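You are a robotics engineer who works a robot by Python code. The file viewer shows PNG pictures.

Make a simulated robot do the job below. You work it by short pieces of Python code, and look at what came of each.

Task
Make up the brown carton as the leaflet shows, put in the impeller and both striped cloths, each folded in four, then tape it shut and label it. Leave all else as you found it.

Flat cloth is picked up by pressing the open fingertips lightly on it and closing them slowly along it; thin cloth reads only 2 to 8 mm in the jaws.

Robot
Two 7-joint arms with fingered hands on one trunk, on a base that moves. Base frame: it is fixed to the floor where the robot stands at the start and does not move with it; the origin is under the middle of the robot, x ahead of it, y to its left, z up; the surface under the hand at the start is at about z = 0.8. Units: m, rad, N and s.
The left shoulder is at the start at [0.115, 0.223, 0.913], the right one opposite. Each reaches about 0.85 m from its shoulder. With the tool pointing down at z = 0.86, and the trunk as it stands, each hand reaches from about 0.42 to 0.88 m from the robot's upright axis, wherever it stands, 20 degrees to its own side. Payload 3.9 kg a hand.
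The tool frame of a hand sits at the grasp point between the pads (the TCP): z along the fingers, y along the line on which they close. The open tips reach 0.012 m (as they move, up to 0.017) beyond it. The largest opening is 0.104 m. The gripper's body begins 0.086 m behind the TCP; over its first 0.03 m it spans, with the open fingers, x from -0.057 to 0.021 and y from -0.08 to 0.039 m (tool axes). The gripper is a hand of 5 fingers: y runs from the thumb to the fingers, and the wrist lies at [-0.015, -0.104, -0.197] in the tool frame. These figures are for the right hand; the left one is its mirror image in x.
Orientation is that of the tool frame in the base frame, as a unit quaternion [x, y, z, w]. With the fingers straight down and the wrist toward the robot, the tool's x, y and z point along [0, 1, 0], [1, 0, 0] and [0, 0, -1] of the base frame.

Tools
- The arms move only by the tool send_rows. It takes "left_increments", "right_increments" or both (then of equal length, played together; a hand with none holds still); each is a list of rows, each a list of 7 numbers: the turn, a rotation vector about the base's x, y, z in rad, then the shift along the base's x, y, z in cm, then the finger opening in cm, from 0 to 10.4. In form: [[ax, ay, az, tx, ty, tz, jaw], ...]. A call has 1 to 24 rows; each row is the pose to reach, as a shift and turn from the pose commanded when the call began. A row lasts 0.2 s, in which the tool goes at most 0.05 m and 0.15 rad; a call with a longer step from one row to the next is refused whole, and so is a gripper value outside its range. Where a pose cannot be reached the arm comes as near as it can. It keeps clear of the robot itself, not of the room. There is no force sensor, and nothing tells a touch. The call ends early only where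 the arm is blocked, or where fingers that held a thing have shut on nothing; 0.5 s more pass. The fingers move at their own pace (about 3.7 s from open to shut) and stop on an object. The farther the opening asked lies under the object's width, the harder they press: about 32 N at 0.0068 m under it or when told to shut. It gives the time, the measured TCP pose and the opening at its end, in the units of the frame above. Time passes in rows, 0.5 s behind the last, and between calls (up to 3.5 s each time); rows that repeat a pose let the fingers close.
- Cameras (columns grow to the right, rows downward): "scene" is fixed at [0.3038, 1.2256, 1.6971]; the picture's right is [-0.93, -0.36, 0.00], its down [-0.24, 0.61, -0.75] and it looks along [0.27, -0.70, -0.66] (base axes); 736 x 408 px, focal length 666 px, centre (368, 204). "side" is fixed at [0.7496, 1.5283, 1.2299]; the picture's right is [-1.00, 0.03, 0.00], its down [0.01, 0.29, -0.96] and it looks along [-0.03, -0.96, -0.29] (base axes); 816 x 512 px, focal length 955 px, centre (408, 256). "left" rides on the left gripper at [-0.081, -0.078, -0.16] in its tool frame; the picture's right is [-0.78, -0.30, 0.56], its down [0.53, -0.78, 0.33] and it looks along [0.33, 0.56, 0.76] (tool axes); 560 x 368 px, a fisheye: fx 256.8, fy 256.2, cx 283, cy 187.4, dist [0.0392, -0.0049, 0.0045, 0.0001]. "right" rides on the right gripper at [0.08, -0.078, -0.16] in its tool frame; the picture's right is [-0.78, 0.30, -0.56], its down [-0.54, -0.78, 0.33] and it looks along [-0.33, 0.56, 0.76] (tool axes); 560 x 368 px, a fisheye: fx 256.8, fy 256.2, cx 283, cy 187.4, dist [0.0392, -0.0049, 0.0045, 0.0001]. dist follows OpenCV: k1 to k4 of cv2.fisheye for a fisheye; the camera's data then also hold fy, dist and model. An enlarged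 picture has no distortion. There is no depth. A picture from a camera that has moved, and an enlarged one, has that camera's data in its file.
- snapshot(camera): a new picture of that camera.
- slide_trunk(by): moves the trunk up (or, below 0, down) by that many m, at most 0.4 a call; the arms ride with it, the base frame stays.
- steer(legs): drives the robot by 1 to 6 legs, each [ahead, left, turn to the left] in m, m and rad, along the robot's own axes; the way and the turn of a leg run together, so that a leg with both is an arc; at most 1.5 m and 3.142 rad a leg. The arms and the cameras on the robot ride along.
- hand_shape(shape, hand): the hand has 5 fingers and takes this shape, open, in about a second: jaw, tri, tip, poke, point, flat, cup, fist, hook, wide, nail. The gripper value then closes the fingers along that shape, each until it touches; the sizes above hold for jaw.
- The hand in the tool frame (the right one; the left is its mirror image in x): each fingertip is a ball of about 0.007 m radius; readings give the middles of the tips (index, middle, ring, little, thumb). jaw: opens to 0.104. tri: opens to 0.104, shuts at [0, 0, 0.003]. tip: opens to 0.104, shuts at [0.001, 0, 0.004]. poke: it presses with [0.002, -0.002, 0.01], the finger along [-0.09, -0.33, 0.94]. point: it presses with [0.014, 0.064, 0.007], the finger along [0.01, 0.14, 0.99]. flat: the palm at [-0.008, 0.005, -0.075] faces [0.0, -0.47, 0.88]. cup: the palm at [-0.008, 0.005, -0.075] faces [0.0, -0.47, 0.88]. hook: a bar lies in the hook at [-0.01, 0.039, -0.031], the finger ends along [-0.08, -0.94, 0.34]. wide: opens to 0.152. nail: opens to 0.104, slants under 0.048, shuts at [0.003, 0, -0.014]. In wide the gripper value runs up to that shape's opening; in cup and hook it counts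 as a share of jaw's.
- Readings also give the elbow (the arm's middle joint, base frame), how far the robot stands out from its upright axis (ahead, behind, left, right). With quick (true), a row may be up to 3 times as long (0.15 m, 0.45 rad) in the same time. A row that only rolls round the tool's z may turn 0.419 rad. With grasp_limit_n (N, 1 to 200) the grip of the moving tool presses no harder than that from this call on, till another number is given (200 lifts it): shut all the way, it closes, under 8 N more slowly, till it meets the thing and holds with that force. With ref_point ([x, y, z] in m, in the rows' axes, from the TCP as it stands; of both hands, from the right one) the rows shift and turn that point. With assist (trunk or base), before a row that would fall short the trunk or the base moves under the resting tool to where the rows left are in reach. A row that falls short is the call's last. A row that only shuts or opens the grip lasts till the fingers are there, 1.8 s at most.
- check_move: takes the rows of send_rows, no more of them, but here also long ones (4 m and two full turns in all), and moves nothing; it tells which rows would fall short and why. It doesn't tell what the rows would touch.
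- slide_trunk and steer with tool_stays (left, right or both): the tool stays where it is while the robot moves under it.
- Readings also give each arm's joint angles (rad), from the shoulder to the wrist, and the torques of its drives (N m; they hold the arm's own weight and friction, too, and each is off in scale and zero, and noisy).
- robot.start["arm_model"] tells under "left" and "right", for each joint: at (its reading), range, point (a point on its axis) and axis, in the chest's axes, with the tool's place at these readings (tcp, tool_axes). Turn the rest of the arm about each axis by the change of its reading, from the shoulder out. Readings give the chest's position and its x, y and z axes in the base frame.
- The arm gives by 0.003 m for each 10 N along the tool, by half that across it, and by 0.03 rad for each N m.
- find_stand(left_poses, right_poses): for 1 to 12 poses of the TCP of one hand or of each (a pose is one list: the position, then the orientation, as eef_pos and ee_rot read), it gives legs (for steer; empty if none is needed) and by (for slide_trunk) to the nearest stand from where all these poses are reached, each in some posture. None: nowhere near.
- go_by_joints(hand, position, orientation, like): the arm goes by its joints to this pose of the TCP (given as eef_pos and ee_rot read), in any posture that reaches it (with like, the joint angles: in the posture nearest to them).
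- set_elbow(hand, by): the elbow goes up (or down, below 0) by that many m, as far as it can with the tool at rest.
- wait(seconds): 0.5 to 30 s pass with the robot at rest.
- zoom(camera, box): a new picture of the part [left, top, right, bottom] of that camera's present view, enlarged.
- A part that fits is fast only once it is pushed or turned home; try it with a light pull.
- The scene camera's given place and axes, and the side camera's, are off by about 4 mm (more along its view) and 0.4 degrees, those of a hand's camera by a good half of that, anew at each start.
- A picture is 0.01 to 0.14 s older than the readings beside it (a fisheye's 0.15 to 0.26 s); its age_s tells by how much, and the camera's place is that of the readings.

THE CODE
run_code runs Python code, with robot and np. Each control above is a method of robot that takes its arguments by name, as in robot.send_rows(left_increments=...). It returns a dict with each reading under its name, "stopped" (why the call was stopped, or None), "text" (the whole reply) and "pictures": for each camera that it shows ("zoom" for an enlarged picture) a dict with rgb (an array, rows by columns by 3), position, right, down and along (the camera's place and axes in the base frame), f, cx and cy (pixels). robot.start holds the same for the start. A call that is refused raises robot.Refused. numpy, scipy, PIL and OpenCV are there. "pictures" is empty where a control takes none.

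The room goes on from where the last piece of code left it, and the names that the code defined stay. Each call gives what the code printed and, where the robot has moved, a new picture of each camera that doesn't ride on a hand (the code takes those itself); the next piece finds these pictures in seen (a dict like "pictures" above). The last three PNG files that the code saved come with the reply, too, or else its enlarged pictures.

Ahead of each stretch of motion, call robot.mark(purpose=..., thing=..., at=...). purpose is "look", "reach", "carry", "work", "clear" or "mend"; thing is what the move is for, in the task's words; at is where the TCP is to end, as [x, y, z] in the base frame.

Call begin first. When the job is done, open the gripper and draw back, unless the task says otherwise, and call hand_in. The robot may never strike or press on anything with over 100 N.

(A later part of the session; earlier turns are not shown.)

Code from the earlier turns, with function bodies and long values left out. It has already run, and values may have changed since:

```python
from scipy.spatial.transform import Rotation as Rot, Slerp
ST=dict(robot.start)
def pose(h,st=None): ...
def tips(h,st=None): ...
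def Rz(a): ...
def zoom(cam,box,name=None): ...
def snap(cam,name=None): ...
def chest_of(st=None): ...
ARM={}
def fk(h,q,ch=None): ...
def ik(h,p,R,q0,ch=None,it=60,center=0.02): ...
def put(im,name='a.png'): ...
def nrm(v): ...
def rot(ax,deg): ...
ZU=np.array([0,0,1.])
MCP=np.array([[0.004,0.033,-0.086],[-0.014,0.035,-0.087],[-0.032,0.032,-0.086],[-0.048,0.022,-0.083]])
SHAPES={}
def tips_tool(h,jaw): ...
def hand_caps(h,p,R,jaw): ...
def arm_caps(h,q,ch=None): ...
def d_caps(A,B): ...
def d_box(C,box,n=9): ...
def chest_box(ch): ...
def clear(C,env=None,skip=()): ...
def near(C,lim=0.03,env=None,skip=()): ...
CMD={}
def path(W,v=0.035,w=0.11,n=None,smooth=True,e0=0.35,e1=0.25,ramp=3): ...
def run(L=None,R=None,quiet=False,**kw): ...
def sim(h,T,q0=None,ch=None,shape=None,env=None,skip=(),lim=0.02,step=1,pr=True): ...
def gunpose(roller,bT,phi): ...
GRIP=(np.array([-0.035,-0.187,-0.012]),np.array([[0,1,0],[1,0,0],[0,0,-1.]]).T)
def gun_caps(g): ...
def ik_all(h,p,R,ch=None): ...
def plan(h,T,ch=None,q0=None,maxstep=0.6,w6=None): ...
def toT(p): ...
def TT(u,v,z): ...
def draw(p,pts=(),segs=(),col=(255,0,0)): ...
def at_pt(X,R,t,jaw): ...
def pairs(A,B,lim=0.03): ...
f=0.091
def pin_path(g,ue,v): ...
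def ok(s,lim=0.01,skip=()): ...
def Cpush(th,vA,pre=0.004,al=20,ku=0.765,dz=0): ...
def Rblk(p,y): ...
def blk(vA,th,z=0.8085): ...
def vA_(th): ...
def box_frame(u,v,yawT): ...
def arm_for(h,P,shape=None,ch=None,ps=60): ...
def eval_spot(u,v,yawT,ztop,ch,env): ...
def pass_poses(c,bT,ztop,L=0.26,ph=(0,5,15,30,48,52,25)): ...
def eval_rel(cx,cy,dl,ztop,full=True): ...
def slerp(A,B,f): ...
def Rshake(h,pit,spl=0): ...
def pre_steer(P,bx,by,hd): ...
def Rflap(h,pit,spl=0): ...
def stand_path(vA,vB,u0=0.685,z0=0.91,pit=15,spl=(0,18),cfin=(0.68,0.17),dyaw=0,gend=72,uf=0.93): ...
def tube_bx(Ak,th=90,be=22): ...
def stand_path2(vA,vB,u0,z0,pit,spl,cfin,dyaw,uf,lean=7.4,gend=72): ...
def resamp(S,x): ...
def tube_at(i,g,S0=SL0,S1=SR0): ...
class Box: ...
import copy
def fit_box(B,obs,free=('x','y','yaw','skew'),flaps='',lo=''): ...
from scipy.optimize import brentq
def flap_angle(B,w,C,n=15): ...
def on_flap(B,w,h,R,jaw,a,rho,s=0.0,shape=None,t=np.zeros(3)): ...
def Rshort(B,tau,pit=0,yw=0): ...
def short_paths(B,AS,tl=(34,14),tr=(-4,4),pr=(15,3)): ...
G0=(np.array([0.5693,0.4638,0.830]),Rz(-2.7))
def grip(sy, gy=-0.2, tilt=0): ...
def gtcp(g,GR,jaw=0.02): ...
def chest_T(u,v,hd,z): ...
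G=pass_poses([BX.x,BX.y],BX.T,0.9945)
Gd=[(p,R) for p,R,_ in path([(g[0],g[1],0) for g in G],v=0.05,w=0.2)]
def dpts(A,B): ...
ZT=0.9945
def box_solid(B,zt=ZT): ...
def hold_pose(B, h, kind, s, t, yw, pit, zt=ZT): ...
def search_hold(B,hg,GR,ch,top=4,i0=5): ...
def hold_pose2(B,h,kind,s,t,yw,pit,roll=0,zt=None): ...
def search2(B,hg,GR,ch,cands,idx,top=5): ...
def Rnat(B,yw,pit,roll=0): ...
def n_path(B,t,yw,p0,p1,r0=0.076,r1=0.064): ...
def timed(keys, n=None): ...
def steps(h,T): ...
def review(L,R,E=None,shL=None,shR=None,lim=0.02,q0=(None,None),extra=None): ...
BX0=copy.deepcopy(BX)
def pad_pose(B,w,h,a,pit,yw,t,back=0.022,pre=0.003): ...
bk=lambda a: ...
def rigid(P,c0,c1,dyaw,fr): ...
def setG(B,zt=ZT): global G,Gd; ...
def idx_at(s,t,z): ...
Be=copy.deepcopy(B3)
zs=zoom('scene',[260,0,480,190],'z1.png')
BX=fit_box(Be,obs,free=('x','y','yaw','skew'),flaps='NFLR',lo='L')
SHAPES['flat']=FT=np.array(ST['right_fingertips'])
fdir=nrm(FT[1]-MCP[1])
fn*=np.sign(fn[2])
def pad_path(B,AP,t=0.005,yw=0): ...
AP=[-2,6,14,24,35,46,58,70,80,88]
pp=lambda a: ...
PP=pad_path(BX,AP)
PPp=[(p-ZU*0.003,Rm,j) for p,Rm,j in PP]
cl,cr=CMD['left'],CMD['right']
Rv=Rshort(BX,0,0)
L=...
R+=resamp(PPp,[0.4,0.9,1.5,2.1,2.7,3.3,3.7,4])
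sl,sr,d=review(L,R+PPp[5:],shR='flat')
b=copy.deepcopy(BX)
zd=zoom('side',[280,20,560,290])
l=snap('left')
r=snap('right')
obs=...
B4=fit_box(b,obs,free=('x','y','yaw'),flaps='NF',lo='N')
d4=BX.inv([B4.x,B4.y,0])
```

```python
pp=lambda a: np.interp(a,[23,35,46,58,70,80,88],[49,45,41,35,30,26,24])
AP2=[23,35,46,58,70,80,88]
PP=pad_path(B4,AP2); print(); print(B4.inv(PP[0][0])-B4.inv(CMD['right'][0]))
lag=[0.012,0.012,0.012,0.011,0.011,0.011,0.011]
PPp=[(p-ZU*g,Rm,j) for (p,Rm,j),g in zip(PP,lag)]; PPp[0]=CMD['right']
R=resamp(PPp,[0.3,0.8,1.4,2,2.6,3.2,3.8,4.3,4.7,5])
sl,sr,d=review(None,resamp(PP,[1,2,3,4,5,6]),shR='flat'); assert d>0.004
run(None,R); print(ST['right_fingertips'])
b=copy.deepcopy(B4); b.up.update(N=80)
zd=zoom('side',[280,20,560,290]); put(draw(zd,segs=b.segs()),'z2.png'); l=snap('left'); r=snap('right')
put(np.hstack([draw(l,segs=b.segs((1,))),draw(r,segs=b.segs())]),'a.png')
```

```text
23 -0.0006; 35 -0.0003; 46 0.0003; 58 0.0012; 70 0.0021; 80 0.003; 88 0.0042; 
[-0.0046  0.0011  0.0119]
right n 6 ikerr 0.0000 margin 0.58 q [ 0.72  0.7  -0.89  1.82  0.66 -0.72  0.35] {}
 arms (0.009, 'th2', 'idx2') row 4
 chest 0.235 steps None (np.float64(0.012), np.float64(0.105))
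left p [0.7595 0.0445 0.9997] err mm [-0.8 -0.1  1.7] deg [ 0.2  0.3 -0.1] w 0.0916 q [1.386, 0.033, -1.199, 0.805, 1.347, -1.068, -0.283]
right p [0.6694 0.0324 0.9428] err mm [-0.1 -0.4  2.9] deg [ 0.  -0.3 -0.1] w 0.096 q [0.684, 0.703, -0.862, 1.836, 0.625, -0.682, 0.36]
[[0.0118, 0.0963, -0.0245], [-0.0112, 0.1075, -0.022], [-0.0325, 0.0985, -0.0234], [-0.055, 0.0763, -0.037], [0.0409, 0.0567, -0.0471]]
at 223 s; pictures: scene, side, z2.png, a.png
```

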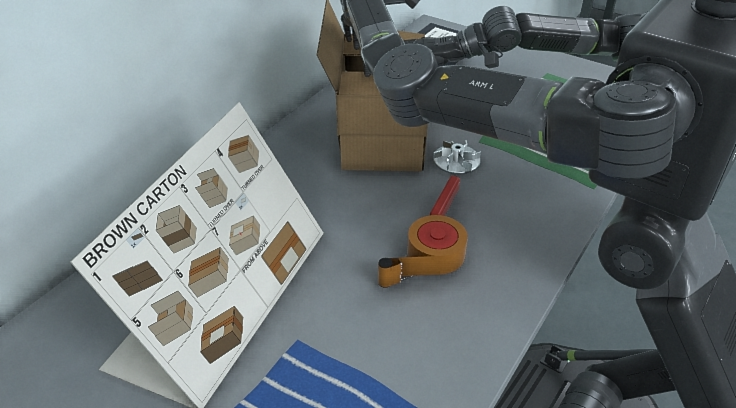

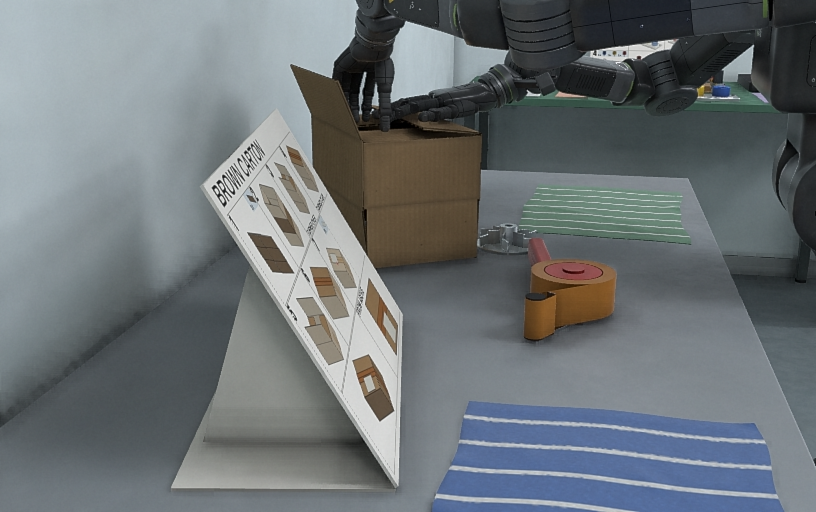

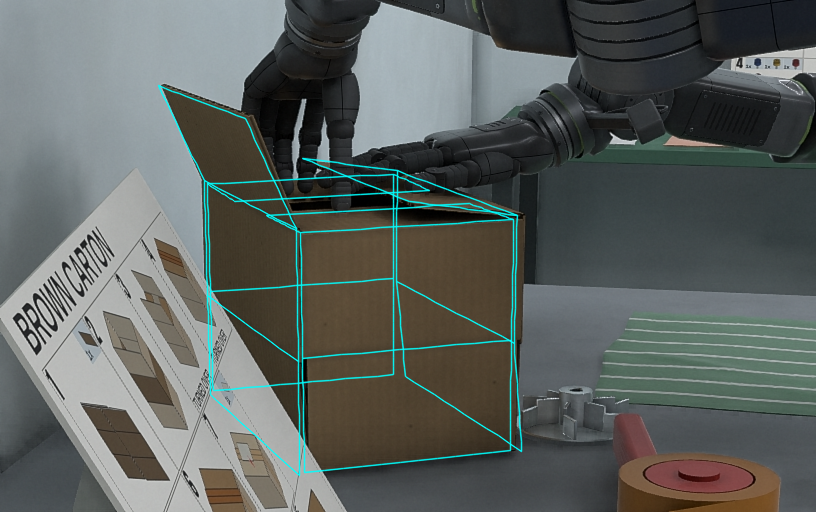

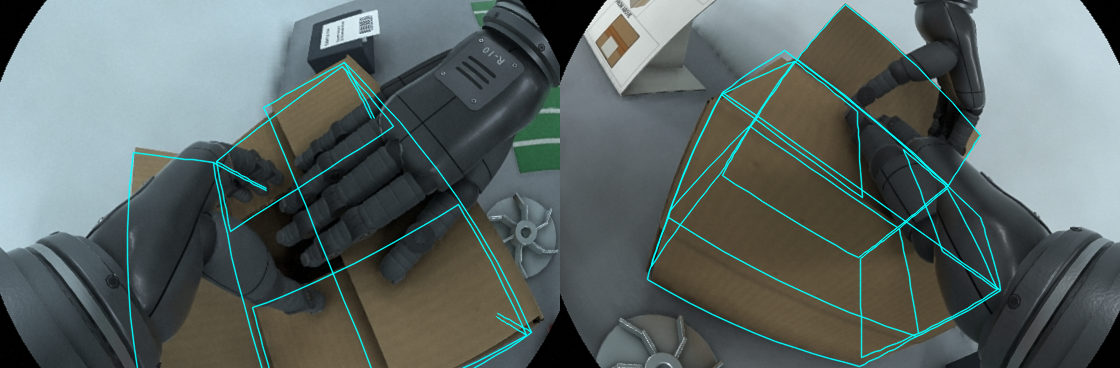

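```python
obs=[(zd,253,115,'F',1,0,f),(zd,161,85,'F',1,1,f),(zd,412,203,'N',1,0,f),(zd,519,450,'L',-1,0,f),(zd,524,215,'N',1,0,0),(zd,522,340,'N',-1,0,0),(zd,203,180,'F',1,1,0),(zd,308,471,'L',-1,1,f),
(l,276,114,'N',1,1,f),(l,134,149,'F',1,1,f),(l,346,56,'N',1,1,0),(r,226,57,'N',1,0,f),(r,285,3,'F',1,0,f)]
b.up['N']=84; b.lo['N']=0; BX=fit_box(b,obs,free=('x','y','yaw','skew'),flaps='NF')
print(BX.inv(tips('right')),BX.inv(tips('left')))
tt=tips_tool('left',0.095)[4]
AF=[-32,-24,-12,2,18,34,50,64,77,88]
FP=[on_flap(BX,'F','left',Rshort(BX,27,np.interp(a,[-32,30,88],[-10,-12,-8])),0.095,a,np.interp(a,[-24,88],[0.077,0.068]),s=-0.02,t=tt) for a in AF]
RA=at_pt(BX.P(-0.014,0.008,ZT+0.0075),Rnat(BX,0,24),FT[1],0.104); RAp=(RA[0]-ZU*0.009,RA[1],0.104)
cl,cr=CMD['left'],CMD['right']
R=timed([(0,cr),(4,(RA[0]+ZU*0.004,RA[1],0.104)),(7,RAp)])
def th_at(s,t,z,R): return at_pt(BX.P(s,t,z),R,tt,0.095)
L=timed([(0,cl),(5,cl),(9,(cl[0]+ZU*0.06+BX.S*0.012,slerp(cl[1],FP[0][1],0.25),0.095)),(13,th_at(0.10,0.035,1.105,slerp(cl[1],FP[0][1],0.75))),(16,th_at(0.15,0.022,1.09,FP[0][1])),(19,th_at(0.153,0.02,1.06,FP[0][1])),(21,FP[0])])
L2=resamp(FP,[0.6,1.3,2,2.7,3.4,4.1,4.8,5.5,6.2,6.9,7.6,8.2,8.7,9])
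sl,sr,d=review(L+L2,R+[RA],shR='flat',lim=0.04)
E=BX.env(); print([min(clear(a[1],E,('L','R')).values()) for a in sl[:21]]); print([round(float(a[0][3]),2) for a in sl]); print([flap_angle(BX,'F',a[1])[1::2] for a in sl[21::3]])
```

```text
res mm [1.6 0.5 4.8 2.7 1.  2.1 2.7 2.2 9.4 0.5 4.7 6.6 1.2]
Box T[0.7079 0.189 ] yaw 20.0 skew -2.1 z0 0.8915 L 0.2590 W 0.1790 up {'N': 83.5, 'F': -23.9, 'L': 91.0, 'R': 91.0} lo {'N': 0.0, 'F': 0.0, 'L': -1.2, 'R': 0.0}
[[ 0.0164  0.0308  1.0074]
 [ 0.0273  0.0077  1.0101]
 [ 0.0183 -0.0135  1.0074]
 [-0.008  -0.0356  1.0098]
 [-0.0286  0.0606  1.0101]] [[ 0.0235 -0.0543  0.9954]
 [ 0.0403 -0.0534  0.9953]
 [ 0.0558 -0.0556  0.9996]
 [ 0.0722 -0.0541  1.0173]
 [ 0.0295  0.0537  0.9972]]
left n 35 ikerr 0.0572 margin 0.03 q [ 1.17  0.14 -0.96  1.01  1.4  -0.73 -0.37] {'wall': (0.021, 18)}
right n 35 ikerr 0.0000 margin 0.56 q [ 0.63  0.82 -0.84  1.95  0.68 -0.7   0.36] {}
 arms (0.015, 'th2', 'idx2') row 0
 chest 0.237 steps (np.float64(0.027), np.float64(0.07)) (np.float64(0.015), np.float64(0.013))
[0.015, 0.015, 0.015, 0.015, 0.015, 0.016, 0.021, 0.026, 0.029, 0.03, 0.036, 0.04, 0.029, 0.016, 0.015, 0.018, 0.017, 0.018, 0.02, 0.016, 0.012]
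[0.79, 0.79, 0.79, 0.79, 0.79, 0.8, 0.82, 0.84, 0.86, 0.83, 0.76, 0.64, 0.48, 0.13, 0.06, 0.06, 0.06, 0.06, 0.06, 0.06, 0.06, 0.06, 0.06, 0.13, 0.37, 0.55, 0.67, 0.77, 0.85, 0.91, 0.95, 0.98, 1.0, 1.0, 1.01]
[('th2', 0.091), ('th2', 0.074), ('th2', 0.072), ('th2', 0.069), ('th2', 0.067)]
at 223 s; pictures: none, as the robot has not moved
```

```python
def hookF(B,a,rho,t,yw,pit,jaw):
    R=Rnat(B,yw,pit); A,Bb,e,nn=B.wall('F'); H=B.pt('F',1,0.5,0)+B.T*t; tp=tips_tool('left',jaw)[1]
    def P(psi): return (H+rho*(nn*np.sin(np.radians(psi))+ZU*np.cos(np.radians(psi)))-R@tp,R,jaw)
    g=lambda psi: flap_angle(B,'F',[c for i,c in enumerate(hand_caps('left',*P(psi))) if i in(1,3,5,7)])[0]-a
    return P(brentq(g,a-35,a+5,xtol=0.02))
for yw,t in((-15,0.065),(-25,0.055)):
    FP=[hookF(BX,a,np.interp(a,[-24,88],[0.076,0.064]),t,yw,np.interp(a,[-32,30,88],[0,-4,-12]),np.interp(a,[-32,88],[0.095,0.08])) for a in AF]
    tp=tips_tool('left',0.095)[1]
    def fi_at(s,t,z,R): return at_pt(BX.P(s,t,z),R,tp,0.095)
    L=timed([(0,cl),(5,cl),(9,(cl[0]+ZU*0.07+BX.T*0.01,slerp(cl[1],FP[0][1],0.15),0.095)),(13,fi_at(0.085,0.01,1.108,slerp(cl[1],FP[0][1],0.55))),(17,fi_at(0.148,t,1.098,slerp(cl[1],FP[0][1],0.95))),(20,fi_at(0.152,t,1.065,FP[0][1])),(22,FP[0])])
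    L2=resamp(FP,[0.6,1.3,2,2.7,3.4,4.1,4.8,5.5,6.2,6.9,7.6,8.2,8.7,9])
    sl,sr,d=review(L+L2,R+[RA],shR='flat',lim=0.04)
    print([min(clear(a[1],E,('L','R')).values()) for a in sl[:22]]); print([round(float(a[0][3]),2) for a in sl]); print([round(float(d_caps(a[1],b[1])),3) for a,b in zip(sl,sr)])
    print(BX.inv(FP[-1][0]+tips_tool('left',0.08)@FP[-1][1].T).round(3).tolist())
```

```text
left n 36 ikerr 0.0001 margin 0.43 q [ 1.65  0.05 -1.66  1.19  1.23 -1.49  1.52] {}
right n 36 ikerr 0.0000 margin 0.56 q [ 0.63  0.82 -0.84  1.95  0.68 -0.7   0.36] {}
 arms (0.008, 'th2', 'th2') row 35
 chest 0.237 steps (np.float64(0.023), np.float64(0.161)) (np.float64(0.015), np.float64(0.013))
[0.015, 0.015, 0.015, 0.015, 0.015, 0.016, 0.024, 0.031, 0.035, 0.036, 0.039, 0.038, 0.036, 0.029, 0.021, 0.019, 0.019, 0.015, 0.011, 0.013, 0.013, 0.012]
[0.79, 0.79, 0.79, 0.79, 0.79, 0.81, 0.86, 0.92, 0.97, 1.02, 1.09, 1.15, 1.19, 1.2, 1.17, 1.12, 1.08, 1.06, 1.04, 1.04, 1.04, 1.04, 1.06, 1.08, 1.11, 1.13, 1.16, 1.19, 1.21, 1.22, 1.22, 1.22, 1.21, 1.2, 1.19, 1.19]
[0.015, 0.027, 0.04, 0.046, 0.046, 0.046, 0.052, 0.059, 0.07, 0.079, 0.087, 0.093, 0.097, 0.101, 0.108, 0.115, 0.116, 0.111, 0.102, 0.094, 0.083, 0.077, 0.076, 0.075, 0.073, 0.069, 0.062, 0.055, 0.047, 0.041, 0.037, 0.03, 0.021, 0.015, 0.011, 0.008]
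[[0.021, 0.045, 1.006], [0.026, 0.062, 1.005], [0.033, 0.077, 1.008], [0.038, 0.091, 1.026], [-0.065, 0.075, 1.026]]
left n 36 ikerr 0.0001 margin 0.43 q [ 1.62  0.08 -1.62  1.21  1.2  -1.44  1.35] {}
right n 36 ikerr 0.0000 margin 0.56 q [ 0.63  0.82 -0.84  1.95  0.68 -0.7   0.36] {}
 arms (0.013, 'th2', 'th2') row 35
 chest 0.237 steps (np.float64(0.023), np.float64(0.14)) (np.float64(0.015), np.float64(0.013))
[0.015, 0.015, 0.015, 0.015, 0.015, 0.016, 0.024, 0.032, 0.036, 0.037, 0.039, 0.038, 0.036, 0.029, 0.021, 0.018, 0.018, 0.013, 0.009, 0.01, 0.011, 0.012]
[0.79, 0.79, 0.79, 0.79, 0.79, 0.81, 0.86, 0.91, 0.96, 1.01, 1.08, 1.14, 1.2, 1.21, 1.19, 1.15, 1.11, 1.1, 1.09, 1.09, 1.09, 1.09, 1.1, 1.12, 1.15, 1.17, 1.2, 1.22, 1.24, 1.25, 1.25, 1.25, 1.24, 1.23, 1.22, 1.21]
[0.015, 0.027, 0.04, 0.046, 0.046, 0.046, 0.053, 0.059, 0.071, 0.081, 0.091, 0.1, 0.105, 0.109, 0.116, 0.122, 0.123, 0.118, 0.109, 0.101, 0.091, 0.085, 0.084, 0.083, 0.081, 0.077, 0.071, 0.064, 0.056, 0.049, 0.043, 0.034, 0.026, 0.02, 0.015, 0.013]
[[0.019, 0.037, 1.006], [0.026, 0.052, 1.005], [0.035, 0.066, 1.008], [0.043, 0.079, 1.026], [-0.061, 0.08, 1.026]]
at 223 s; pictures: none, as the robot has not moved
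```

```python
RA=at_pt(BX.P(-0.014,-0.012,ZT+0.0075),Rnat(BX,0,24),FT[1],0.104); RAp=(RA[0]-ZU*0.009,RA[1],0.104)
R=timed([(0,cr),(4,(RA[0]+ZU*0.004,RA[1],0.104)),(7,RAp)])
sl,sr,d=review(L+L2,R[:4]+[RA],shR='flat',lim=0.04); assert d>0.012
robot.mark(purpose='work',thing='carton far long bottom flap',at=[float(v) for v in FP[-1][0]])
run(L,R); print(ST['right_fingertips'])
e=(pose('right')[0]-CMD['right'][0])[2]; assert 0.002<e<0.013,e
run(L2[:7],None)
b=copy.deepcopy(BX); b.up.update(N=90,F=31)
zd=zoom('side',[280,20,560,290]); put(draw(zd,segs=b.segs()),'z2.png'); l=snap('left'); r=snap('right')
put(np.hstack([draw(l,segs=b.segs((1,))),draw(r,segs=b.segs())]),'a.png')
```

```text
left n 36 ikerr 0.0001 margin 0.43 q [ 1.62  0.08 -1.62  1.21  1.2  -1.44  1.35] {}
right n 36 ikerr 0.0000 margin 0.61 q [ 0.65  0.84 -0.83  1.9   0.77 -0.66  0.28] {}
 arms (0.017, 'th2', 'idx2') row 0
 chest 0.250 steps (np.float64(0.023), np.float64(0.14)) (np.float64(0.017), np.float64(0.013))
left p [0.8    0.1281 1.0433] err mm [-0.3  0.4  0.4] deg [ 0.   0.2 -0.1] w 0.0944 q [1.504, 0.157, -1.372, 1.107, 0.841, -1.41, 1.122]
right p [ 0.6348 -0.0021  0.9355] err mm [-0.3  0.5  2.7] deg [ 0.4 -0.4 -0.1] w 0.096 q [0.656, 0.862, -0.876, 1.902, 0.737, -0.618, 0.33]
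[[0.0121, 0.0975, -0.0287], [-0.0111, 0.1082, -0.0226], [-0.0328, 0.0986, -0.0257], [-0.0548, 0.0753, -0.036], [0.0414, 0.0555, -0.0475]]
left p [0.727  0.0988 1.0691] err mm [ 0.1 -0.2  1.6] deg [-0.  -0.2  0.1] w 0.088 q [1.527, 0.11, -1.326, 1.258, 0.89, -1.609, 1.244]
right p [ 0.6348 -0.0018  0.9363] err mm [-0.3  0.8  3.5] deg [ 0.5 -0.6  0. ] w 0.096 q [0.654, 0.862, -0.874, 1.902, 0.737, -0.611, 0.33]
at 230 s; pictures: scene, side, z2.png, a.png
```

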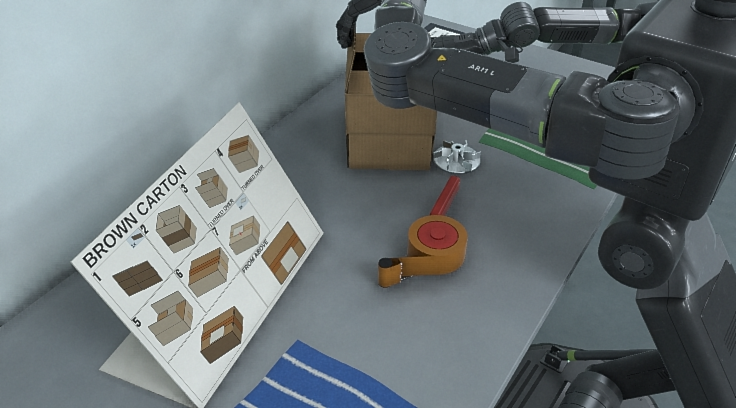

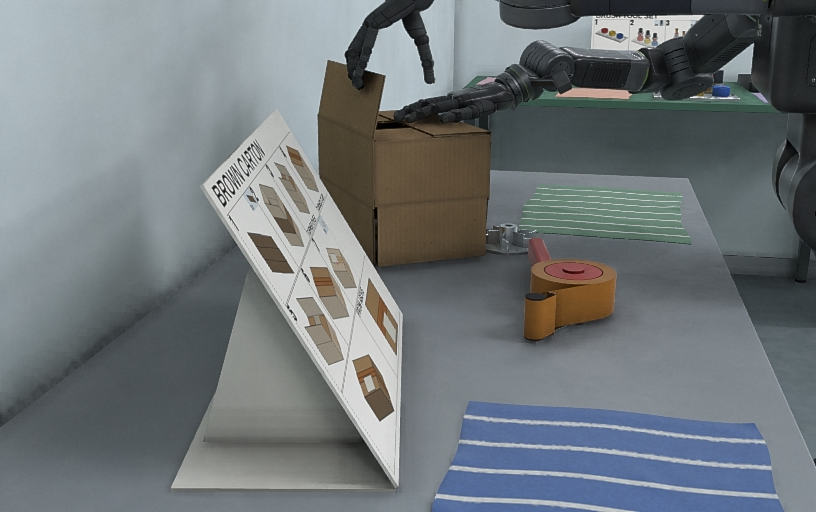

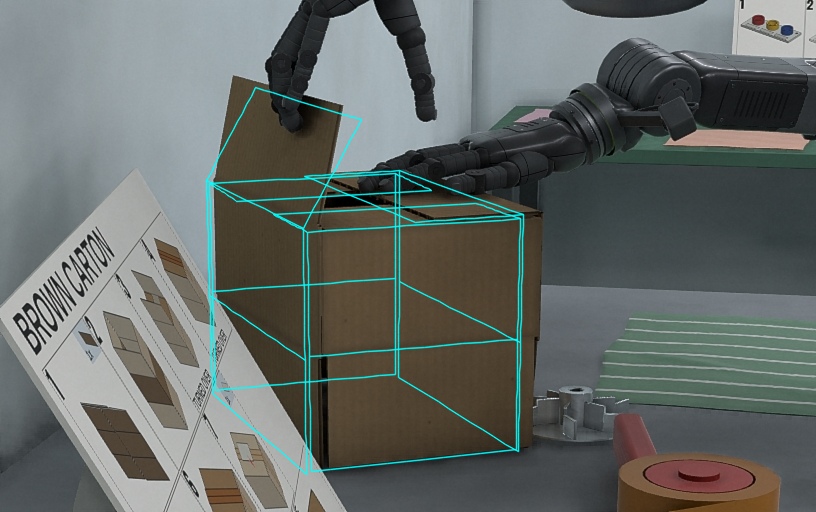

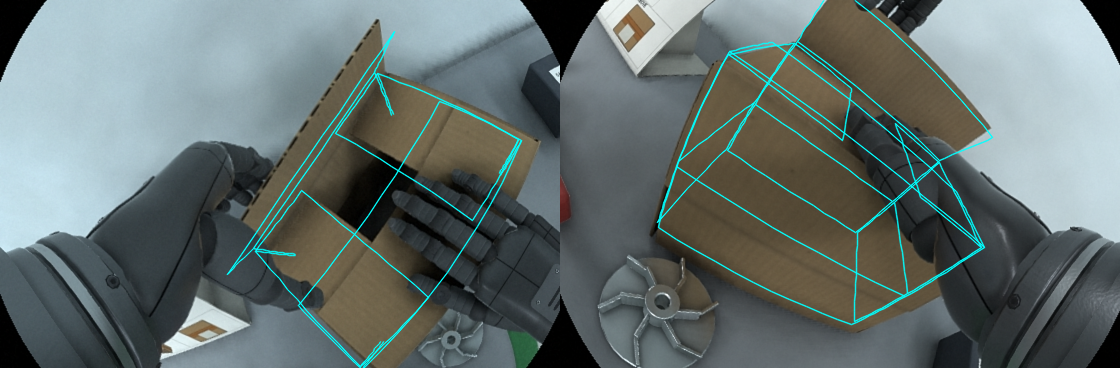

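```python
obs=[(zd,344,106,'F',1,0,f),(zd,233,75,'F',1,1,f),(zd,413,208,'N',1,0,f),(zd,532,447,'L',-1,0,f),(zd,542,211,'N',1,0,0),(zd,539,337,'N',-1,0,0),(zd,214,178,'F',1,1,0),(zd,328,469,'L',-1,1,f),(zd,321,228,'F',1,0,0),(zd,322,357,'F',-1,0,0),
(l,378,19,'F',1,1,f),(l,541,141,'N',1,1,0),(l,461,103,'N',1,1,f),(r,431,127,'F',1,1,f),(r,152,62,'N',1,0,0),(r,91,237,'N',-1,0,f),(r,298,331,'N',-1,1,f)]
b.up.update(N=87,F=12); B5=fit_box(b,obs,free=('x','y','yaw','skew'),flaps='NF',lo='N')
print(BX.inv([B5.x,B5.y,0]),B5.inv(tips('right')),B5.inv(tips('left')),'imp',B5.inv([0.547,0.058,0]))
z3=zoom('side',[385,105,495,150],'z3.png')
```

```text
res mm [ 1.1  3.3 15.8  1.   2.3  2.9  5.2  1.4  1.9  1.4  2.7  8.1 10.7  3.7  6.4  3.7  6.2]
Box T[0.697  0.1792] yaw 20.7 skew -2.1 z0 0.8915 L 0.2590 W 0.1790 up {'N': 84.7, 'F': 11.3, 'L': 91.0, 'R': 91.0} lo {'N': 2.1, 'F': 0.0, 'L': -1.2, 'R': 0.0}
[-0.0144 -0.0025  0.    ] [[-0.0123  0.014   0.9995]
 [-0.0012 -0.0079  0.9987]
 [-0.0107 -0.0299  0.9999]
 [-0.0363 -0.0524  1.0003]
 [-0.058   0.044   1.0029]] [[ 0.0814  0.0361  1.0624]
 [ 0.0832  0.0522  1.0613]
 [ 0.0899  0.0672  1.0655]
 [ 0.0952  0.0821  1.0812]
 [-0.0135  0.0868  1.0696]] imp [-0.15    0.0903  0.    ]
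at 230 s; pictures: z3.png
```

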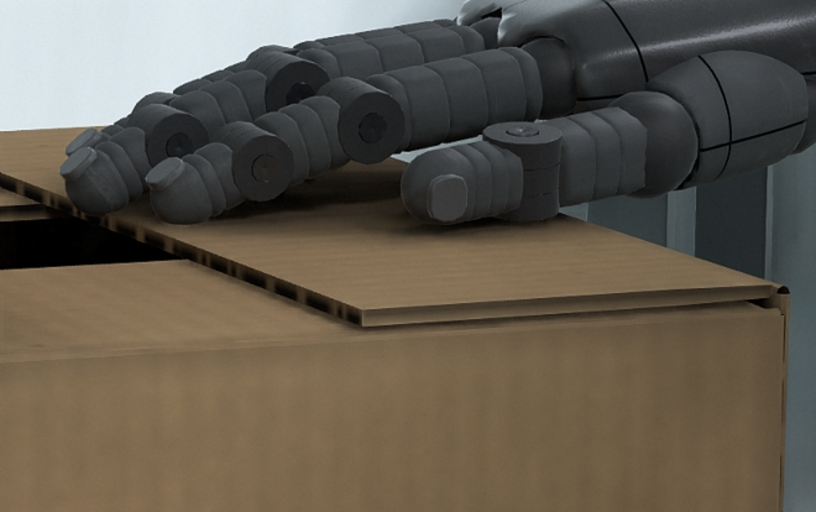

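```python
AF2=[13,24,36,48,60,70,78,86,90]
FP2=[hookF(B5,a,np.interp(a,[13,50,90],[0.070,0.063,0.060]),0.054,-25.7,np.interp(a,[13,30,88],[-4,-5,-12]),np.interp(a,[13,88],[0.087,0.08])) for a in AF2]
print(B5.inv(FP2[0][0])-B5.inv(CMD['left'][0]))
cr=CMD['right']; R=[(cr[0]-ZU*z,cr[1],cr[2]) for z in(0.002,0.005,0.007)]
FP2[0]=CMD['left']
L=[FP2[0]]*2+resamp(FP2,[0.3,0.8,1.4,2,2.6,3.2,3.8,4.4,5,5.6,6])
sl,sr,d=review(L,R,shR='flat'); assert d>0.008
run(L,R); print(ST['right_fingertips'])
b=copy.deepcopy(B5); b.up.update(N=91,F=77)
zd=zoom('side',[280,20,560,290]); put(draw(zd,segs=b.segs()),'z2.png'); l=snap('left'); r=snap('right')
put(np.hstack([draw(l,segs=b.segs((1,))),draw(r,segs=b.segs())]),'a.png')
```

```text
[ 0.0076 -0.0024  0.0036]
left n 13 ikerr 0.0001 margin 0.47 q [ 1.65  0.07 -1.63  1.24  1.21 -1.45  1.39] {}
right n 13 ikerr 0.0000 margin 0.63 q [ 0.62  0.83 -0.85  1.87  0.75 -0.63  0.28] {}
 arms (0.038, 'idx2', 'idx2') row 12
 chest 0.250 steps (np.float64(0.008), np.float64(0.015)) (np.float64(0.003), np.float64(0.0))
left p [0.6854 0.079  1.0325] err mm [0.3 0.3 4.1] deg [-0.2 -0.8  0.2] w 0.0776 q [1.473, 0.058, -1.342, 1.26, 0.937, -1.632, 1.307]
right p [ 0.6351 -0.0021  0.9342] err mm [0.  0.5 8.4] deg [ 0.7 -1.8  0.1] w 0.0 q [0.639, 0.862, -0.871, 1.895, 0.723, -0.579, 0.326]
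[[0.0119, 0.096, -0.0253], [-0.0106, 0.1061, -0.0199], [-0.0323, 0.0976, -0.0245], [-0.0548, 0.0753, -0.036], [0.0403, 0.0576, -0.0473]]
at 234 s; pictures: scene, side, z2.png, a.png
```

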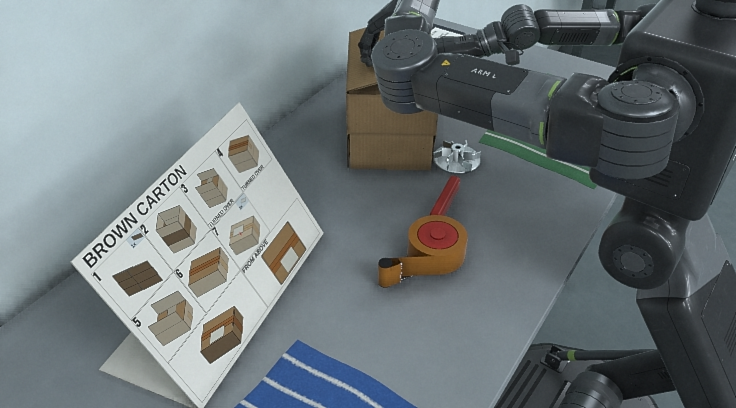

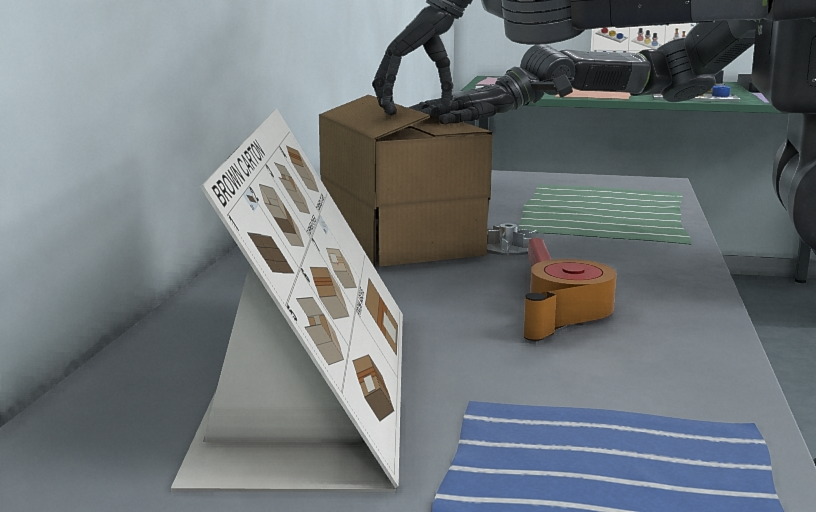

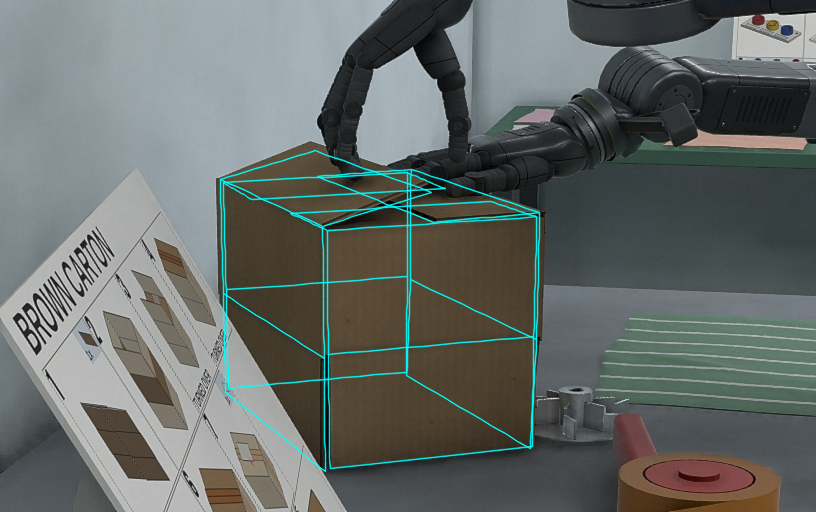

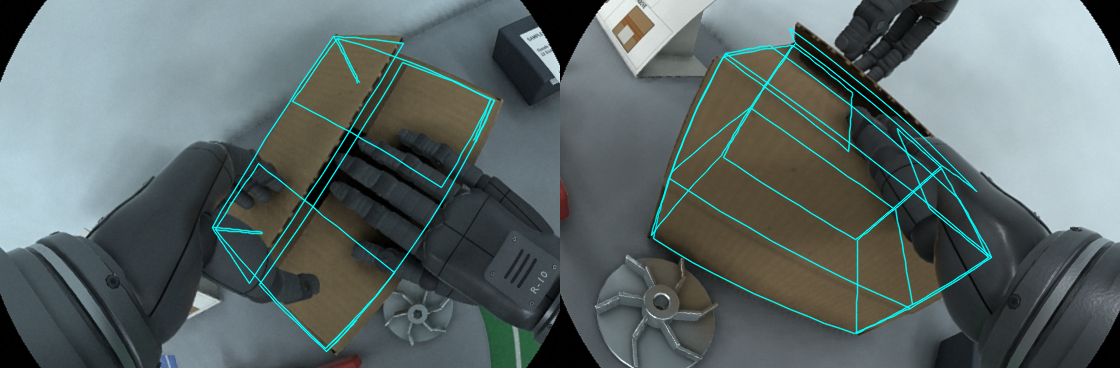

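```python
BX=copy.deepcopy(B5); BX.up.update(N=91,F=90); ZT=0.9935; setG(BX,ZT)
GR=(np.array([-0.035,-0.187,-0.010]),GRIP[1])
for v in(0.302,0.24):
  for z in(1.228,1.19,1.16,1.13,1.10):
    ch=chest_T(0.116,v,-3.4,z); print(v,z,plan('right',[gtcp(g,GR) for g in Gd],ch,w6=-1)[1], arm_for('right',gtcp(G0,GR),None,ch)[1].round(2))
Gs=G[0]; rvv=Rot.from_matrix(Gs[1]@G0[1].T).as_rotvec(); print(np.degrees(np.linalg.norm(rvv)),nrm(rvv))
zg=zoom('scene',[360,160,500,300],'z1.png'); zg2=zoom('side',[500,220,640,350],'z2.png')
```

```text
0.302 1.228 margin 0.11 swivel 90..138 0.44
0.302 1.19 margin 0.08 swivel 0..42 0.34
0.302 1.16 margin 0.17 swivel 6..48 0.31
0.302 1.13 margin 0.22 swivel 6..48 0.34
0.302 1.1 margin 0.26 swivel 6..48 0.35
0.24 1.228 margin 0.09 swivel 6..42 0.32
0.24 1.19 margin 0.20 swivel 6..48 0.31
0.24 1.16 margin 0.28 swivel 6..48 0.29
0.24 1.13 margin 0.33 swivel 18..54 0.27
0.24 1.1 margin 0.35 swivel 24..59 0.26
134.32112300093078 [-0.4509 -0.6208  0.6413]
at 234 s; pictures: z1.png, z2.png
```

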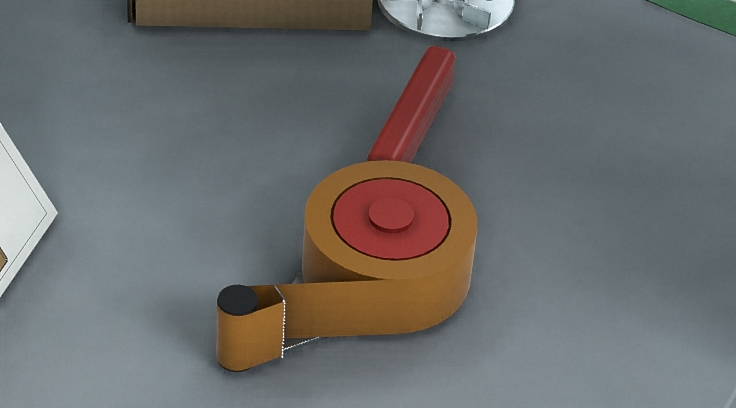

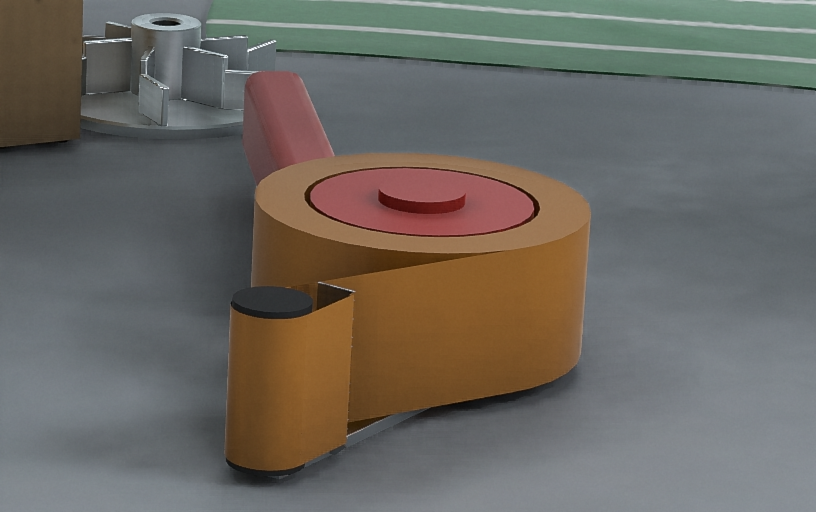

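```python
def grip2(tilt,gy=-0.187,gz=-0.010): return (np.array([-0.035,gy,gz]),rot([1,0,0],tilt)@GRIP[1])
print(grip2(15)[1][:,2])
for tilt in(0,12,24,-12):
  for z in(1.228,1.16,1.11):
    ch=chest_T(0.116,0.302,-3.4,z); g=grip2(tilt); Q,m=plan('right',[gtcp(x,g) for x in Gd],ch,w6=-1); pk=arm_for('right',gtcp(G0,g),None,ch)
    s=''
    if Q is not None:
        M=np.minimum(Q-ARM['right']['rg'][:,0],ARM['right']['rg'][:,1]-Q); i,j=np.unravel_index(M.argmin(),M.shape); s='row %d J%d q0 %s qe %s'%(i,j+1,Q[0].round(2),Q[9].round(2))
    print(tilt,z,m,'pk',None if pk is None else pk[1].round(2),s)
```

```text
[ 0.      0.2588 -0.9659]
0 1.228 margin 0.11 swivel 90..138 pk 0.44 row 0 J7 q0 [ 1.6   0.43 -2.42  0.34 -2.31 -1.49  2.89] qe [ 1.48  0.39 -1.65  2.05 -2.57  0.71  1.82]
0 1.16 margin 0.17 swivel 6..48 pk 0.31 row 0 J7 q0 [ 1.31  0.35 -0.02  0.62  1.69 -1.58 -2.84] qe [ 1.03  0.17 -0.93  2.1   0.73 -1.29 -1.94]
0 1.11 margin 0.25 swivel 6..48 pk 0.31 row 0 J7 q0 [ 1.41  0.36 -0.05  0.62  1.7  -1.58 -2.75] qe [ 1.14  0.12 -0.86  2.09  0.81 -1.39 -1.91]
12 1.228 margin 0.09 swivel 12..48 pk 0.63 row 0 J7 q0 [ 1.37  0.34 -0.15  0.32  1.61 -1.59 -2.91] qe [ 0.93  0.14 -1.05  2.03  0.56 -1.34 -1.78]
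12 1.16 margin 0.31 swivel 18..54 pk 0.45 row 0 J7 q0 [ 1.43  0.4  -0.26  0.54  1.73 -1.58 -2.69] qe [ 1.16  0.11 -1.01  2.07  0.7  -1.46 -1.68]
12 1.11 margin 0.36 swivel 24..59 pk 0.33 row 0 J7 q0 [ 1.56  0.42 -0.41  0.49  1.85 -1.57 -2.64] qe [ 1.34  0.1  -0.99  2.04  0.84 -1.49 -1.61]
24 1.228 unreach 0 pk 0.6 
24 1.16 margin 0.22 swivel 24..59 pk 0.42 row 0 J4 q0 [ 1.64  0.35 -0.44  0.26  1.68 -1.65 -2.66] qe [ 1.29  0.03 -1.07  1.98  0.74 -1.61 -1.46]
24 1.11 unreach 0 pk 0.34 
-12 1.228 unreach 0 pk 0.31 
-12 1.16 margin 0.25 swivel 84..126 pk 0.28 row 3 J3 q0 [ 1.74  0.55 -2.28  0.58 -2.33 -1.42  2.73] qe [ 1.68  0.47 -1.66  2.09 -2.46  0.5   1.7 ]
-12 1.11 margin 0.21 swivel 102..126 pk 0.27 row 1 J7 q0 [ 1.86  0.56 -2.32  0.63 -2.32 -1.4   2.79] qe [ 1.96  0.45 -1.78  2.09 -2.39  0.4   1.87]
at 234 s; pictures: none, as the robot has not moved
```

```python
GR=grip2(14,-0.189,-0.003)
cl,cr=CMD['left'],CMD['right']; print('left now',BX.inv(tips('left')).round(3).tolist())
Rh=Rnat(BX,-27,0); jh=0.054
mid_t=(tips_tool('left',jh)[1]+tips_tool('left',jh)[4])/2
H1=at_pt(BX.P(-0.003,0.066,1.0005),Rh,mid_t,jh); H1p=(H1[0]-ZU*0.009,Rh,jh)
print('H1 tips',BX.inv(H1[0]+tips_tool('left',jh)@Rh.T).round(3).tolist())
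L=timed([(0,cl),(2,cl),(5,((cl[0]+H1[0])/2,slerp(cl[1],Rh,0.5),0.064)),(9,H1p)])
Rbk=(TT(0.47,0.10,0.99),Rz(-8)@cr[1],0.104)
R=timed([(0,cr),(2,(cr[0]+ZU*0.008,cr[1],0.104)),(4,(cr[0]+ZU*0.008-BX.S*0.014-BX.T*0.006,cr[1],0.104)),(9,(cr[0]+ZU*0.008-BX.S*0.016-BX.T*0.006,cr[1],0.104)),(12,(cr[0]+ZU*0.035-BX.S*0.06-BX.T*0.006,cr[1],0.104)),(17,Rbk)])
sl,sr,d=review(L,R,shR='flat',lim=0.04); print([round(float(d_caps(a[1],b[1])),3) for a,b in zip(sl,sr)])
BOX={'box':box_solid(BX,ZT)}
print('jaw at Rbk',near(hand_caps('right',*Rbk),0.08,BOX),near(hand_caps('right',*Rbk),0.08))
PK=gtcp(G0,GR,0.05); print('PK tips z',(PK[0]+tips_tool('right',0.022)@PK[1].T)[:,2].round(3))
up=-PK[1][:,2]
A=path([Rbk,(TT(0.43,0.22,0.96),slerp(Rbk[1],PK[1],0.55),0.08),(PK[0]+up*0.085,slerp(Rbk[1],PK[1],0.97),0.055),(PK[0]+up*0.04,PK[1],0.05),PK])
aL=sl[-1][1]; s2=sim('right',A,sr[-1][0],lim=0.03)
print('approach: left',min(pairs(aL,a[1],0.2)[:1] or [(9,)] for a in s2),'box %.3f'%min(d_box(a[1],BOX['box']) for a in s2),'chest %.3f'%min(d_box(a[1][:17],chest_box(chest_of())) for a in s2))
def gun_of(P,GR): Rg=P[1]@GR[1].T; return (P[0]-Rg@GR[0],Rg)
Gs=gunpose(BX.P(0,-0.143-0.035,ZT-0.05),BX.T,10); PS=gtcp(Gs,GR,0.0); PK0=(PK[0],PK[1],0.0)
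Wc=[PK0,(PK[0]+ZU*0.035,PK[1],0),(TT(0.44,0.28,0.92),slerp(PK[1],PS[1],0.2),0),(TT(0.47,0.10,1.03),slerp(PK[1],PS[1],0.5),0),(TT(0.62,-0.05,1.15),slerp(PK[1],PS[1],0.82),0),(PS[0]+ZU*0.085,PS[1],0)]
Cc=path(Wc); s3=sim('right',Cc,s2[-1][0],lim=0.03)
for i in range(0,len(Cc),2):
    g=gun_caps(gun_of(Cc[i],GR)); print(i,s3[i][0].round(1),'left %.3f %.3f'%(d_caps(aL,s3[i][1]),d_caps(aL,g)),'box %.3f'%d_box(s3[i][1]+g,BOX['box']),near(g,0.04,None,('gunroll','gunhandle')),'chest %.3f'%d_box(s3[i][1][:17]+g,chest_box(chest_of())))
```

```text
left now [[0.028, 0.036, 1.02], [0.032, 0.052, 1.021], [0.042, 0.065, 1.024], [0.051, 0.078, 1.038], [-0.053, 0.08, 1.036]]
H1 tips [[0.022, 0.04, 1.0], [0.03, 0.055, 1.0], [0.038, 0.07, 1.004], [0.045, 0.083, 1.019], [-0.036, 0.077, 1.001]]
left n 17 ikerr 0.0001 margin 0.47 q [ 1.53  0.11 -1.61  1.38  0.88 -1.45  1.5 ] {}
right n 17 ikerr 0.0079 margin 0.03 q [ 0.24  1.24 -0.58  2.48  0.41 -0.77  0.84] {}
 arms (0.034, 'idx2', 'idx2') row 1
 chest 0.105 steps (np.float64(0.007), np.float64(0.04)) (np.float64(0.028), np.float64(0.041))
[0.036, 0.034, 0.036, 0.037, 0.036, 0.035, 0.036, 0.037, 0.038, 0.045, 0.059, 0.061, 0.062, 0.067, 0.07, 0.077, 0.081]
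jaw at Rbk {} {}
PK tips z [0.825 0.82  0.82  0.83  0.824]
right n 14 ikerr 0.0313 margin 0.03 q [ 0.65  0.24 -1.37  1.91  0.14 -1.36  1.34] {'gunhandle': (0.008, 12), 'gunroll': (0.016, 13), 'table': (0.013, 13)}
approach: left [(0.087, 'fore', 'wrist')] box 0.047 chest 0.064
right n 29 ikerr 0.0216 margin 0.03 q [ 1.52  0.39 -0.36  0.38  1.66 -1.59 -2.83] {'table': (0.025, 0), 'gunroll': (0.014, 0), 'gunhandle': (-0.016, 0)}
0 [ 0.6  0.2 -1.3  1.9  0.1 -1.4  1.3] left 0.128 0.204 box 0.081 {'table': 0.014} chest 0.104
2 [ 0.7  0.2 -1.3  2.   0.2 -1.5  1.3] left 0.110 0.176 box 0.076 {} chest 0.098
4 [ 0.7  0.4 -1.4  2.2  0.1 -1.5  1.1] left 0.122 0.148 box 0.062 {} chest 0.077
6 [ 0.7  0.6 -1.3  2.4  0.1 -1.4  1. ] left 0.123 0.131 box 0.062 {} chest 0.066
8 [ 0.8  0.8 -1.3  2.5  0.2 -1.2  0.8] left 0.094 0.127 box 0.064 {} chest 0.068
10 [ 0.8  1.1 -1.2  2.5  0.3 -0.8  0.6] left 0.083 0.116 box 0.094 {} chest 0.067
12 [ 0.9  1.4 -1.2  2.5  0.5 -0.5  0.3] left 0.095 0.093 box 0.122 {} chest 0.100
14 [ 0.9  1.6 -1.2  2.4  1.2 -0.2 -0.5] left 0.091 0.096 box 0.141 {} chest 0.169
16 [ 1.1  1.6 -1.2  2.2  2.4 -0.4 -1.8] left 0.098 0.118 box 0.143 {} chest 0.244
18 [ 1.   1.5 -1.   1.9  2.6 -0.6 -2.2] left 0.118 0.142 box 0.134 {} chest 0.309
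20 [ 0.6  1.1 -0.3  1.6  2.2 -1.1 -2.1] left 0.136 0.159 box 0.105 {} chest 0.335
22 [ 0.9  0.8 -0.2  1.4  1.9 -1.4 -2.2] left 0.136 0.157 box 0.045 {} chest 0.294
24 [ 1.2  0.6 -0.3  1.   1.8 -1.5 -2.4] left 0.146 0.170 box 0.018 {} chest 0.283
26 [ 1.4  0.5 -0.4  0.7  1.7 -1.6 -2.7] left 0.156 0.192 box 0.040 {} chest 0.272
28 [ 1.5  0.4 -0.4  0.4  1.7 -1.6 -2.8] left 0.160 0.190 box 0.046 {} chest 0.263
at 234 s; pictures: none, as the robot has not moved
```

```python
def jpath(h,qa,qb,n=12,ch=None,jaw=0.0):
    out=[]
    for fr in np.linspace(0,1,n):
        q=qa+(qb-qa)*fr; p,R,_,_=fk(h,q,ch); out.append(((p,R,jaw),q))
    return out
qpk=arm_for('right',PK,None,None,60)[0]; qup=ik('right',PK[0]+ZU*0.04,PK[1],qpk)[0]
PE=(PS[0]+ZU*0.085-BX.S*0.06,PS[1],0); s_=ik_all('right',PE[0],PE[1]); 
k=np.where((s_[0][:,5]<0)&(s_[0][:,6]<-2))[0]; k=k[s_[1][k].argmax()]; qe=s_[0][k]; print(qpk.round(2),qe.round(2),s_[3][k],s_[1][k])
for P,q in jpath('right',qup,qe):
    g=gun_of(P,GR); gc=gun_caps(g); C=hand_caps('right',P[0],P[1],0.022)+arm_caps('right',q)
    print(toT(P[0]).round(2),'roller',toT(g[0]).round(2),'gZz %.2f gXz %.2f'%(g[1][2,2],g[1][2,0]),'left %.3f %.3f'%(d_caps(aL,C),d_caps(aL,gc)),'box %.3f'%d_box(C+gc,BOX['box']),near(gc,0.04,None,('gunroll','gunhandle')),'chest %.3f'%d_box(C[:17]+gc,chest_box(chest_of())))
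print('approach')
qr=np.array(ST['right_joint angles']); qh=ik('right',PK[0]+up*0.08,PK[1],qpk)[0]; print(qr,qh.round(2))
for P,q in jpath('right',qr,qh,8):
    C=hand_caps('right',P[0],P[1],0.08)+arm_caps('right',q); print(toT(P[0]).round(2),'left %.3f'%d_caps(aL,C),'box %.3f'%d_box(C,BOX['box']),near(C,0.04))
```

```text
[ 0.82  0.26 -1.54  1.91  0.21 -1.33  1.52] [ 1.3   0.55 -0.29  0.82  1.74 -1.62 -2.62] 24.000000000000004 0.38319658055753303
[0.45 0.38 0.87] roller [0.46 0.57 0.87] gZz 1.00 gXz 0.00 left 0.107 0.186 box 0.081 {} chest 0.104
[0.5  0.34 0.86] roller [0.48 0.52 0.83] gZz 0.98 gXz -0.05 left 0.064 0.121 box 0.008 {'table': -0.001} chest 0.151
[0.54 0.29 0.87] roller [0.49 0.46 0.81] gZz 0.93 gXz -0.14 left 0.013 0.070 box -0.032 {'table': -0.021} chest 0.180
[0.58 0.24 0.89] roller [0.49 0.39 0.81] gZz 0.88 gXz -0.23 left -0.023 0.053 box -0.058 {'table': -0.019, 'imp': 0.029} chest 0.203
[0.61 0.2  0.91] roller [0.49 0.32 0.83] gZz 0.86 gXz -0.30 left -0.038 0.053 box -0.077 {'table': 0.0, 'imp': 0.018} chest 0.220
[0.64 0.16 0.94] roller [0.49 0.25 0.85] gZz 0.86 gXz -0.31 left -0.060 0.056 box -0.063 {'table': 0.029, 'imp': 0.01} chest 0.231
[0.67 0.13 0.97] roller [0.51 0.19 0.89] gZz 0.86 gXz -0.27 left -0.012 0.066 box -0.038 {'imp': 0.027} chest 0.241
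[0.69 0.1  1.01] roller [0.53 0.13 0.91] gZz 0.85 gXz -0.19 left 0.048 0.092 box -0.016 {} chest 0.250
[0.71 0.07 1.05] roller [0.56 0.07 0.93] gZz 0.77 gXz -0.11 left 0.064 0.122 box -0.010 {} chest 0.258
[0.73 0.05 1.1 ] roller [0.61 0.03 0.95] gZz 0.61 gXz -0.06 left 0.079 0.145 box 0.004 {} chest 0.265
[0.74 0.03 1.16] roller [0.67 0.01 0.98] gZz 0.34 gXz -0.08 left 0.111 0.158 box -0.005 {} chest 0.272
[ 0.75 -0.    1.22] roller [ 0.74 -0.    1.03] gZz -0.00 gXz -0.17 left 0.146 0.181 box 0.047 {} chest 0.278
approach
[ 0.639  0.862 -0.871  1.895  0.723 -0.579  0.326] [ 0.94  0.3  -1.45  2.08  0.38 -1.48  1.5 ]
[0.62 0.13 0.94] left 0.055 box -0.048 {}
[0.6  0.18 0.92] left 0.010 box -0.060 {}
[0.57 0.22 0.91] left 0.003 box -0.063 {}
[0.55 0.26 0.9 ] left 0.020 box -0.049 {}
[0.52 0.3  0.9 ] left 0.044 box -0.020 {'gunhandle': 0.038}
[0.5  0.32 0.9 ] left 0.049 box 0.015 {}
[0.48 0.35 0.9 ] left 0.065 box 0.045 {}
[0.46 0.36 0.9 ] left 0.086 box 0.072 {}
at 234 s; pictures: none, as the robot has not moved
```

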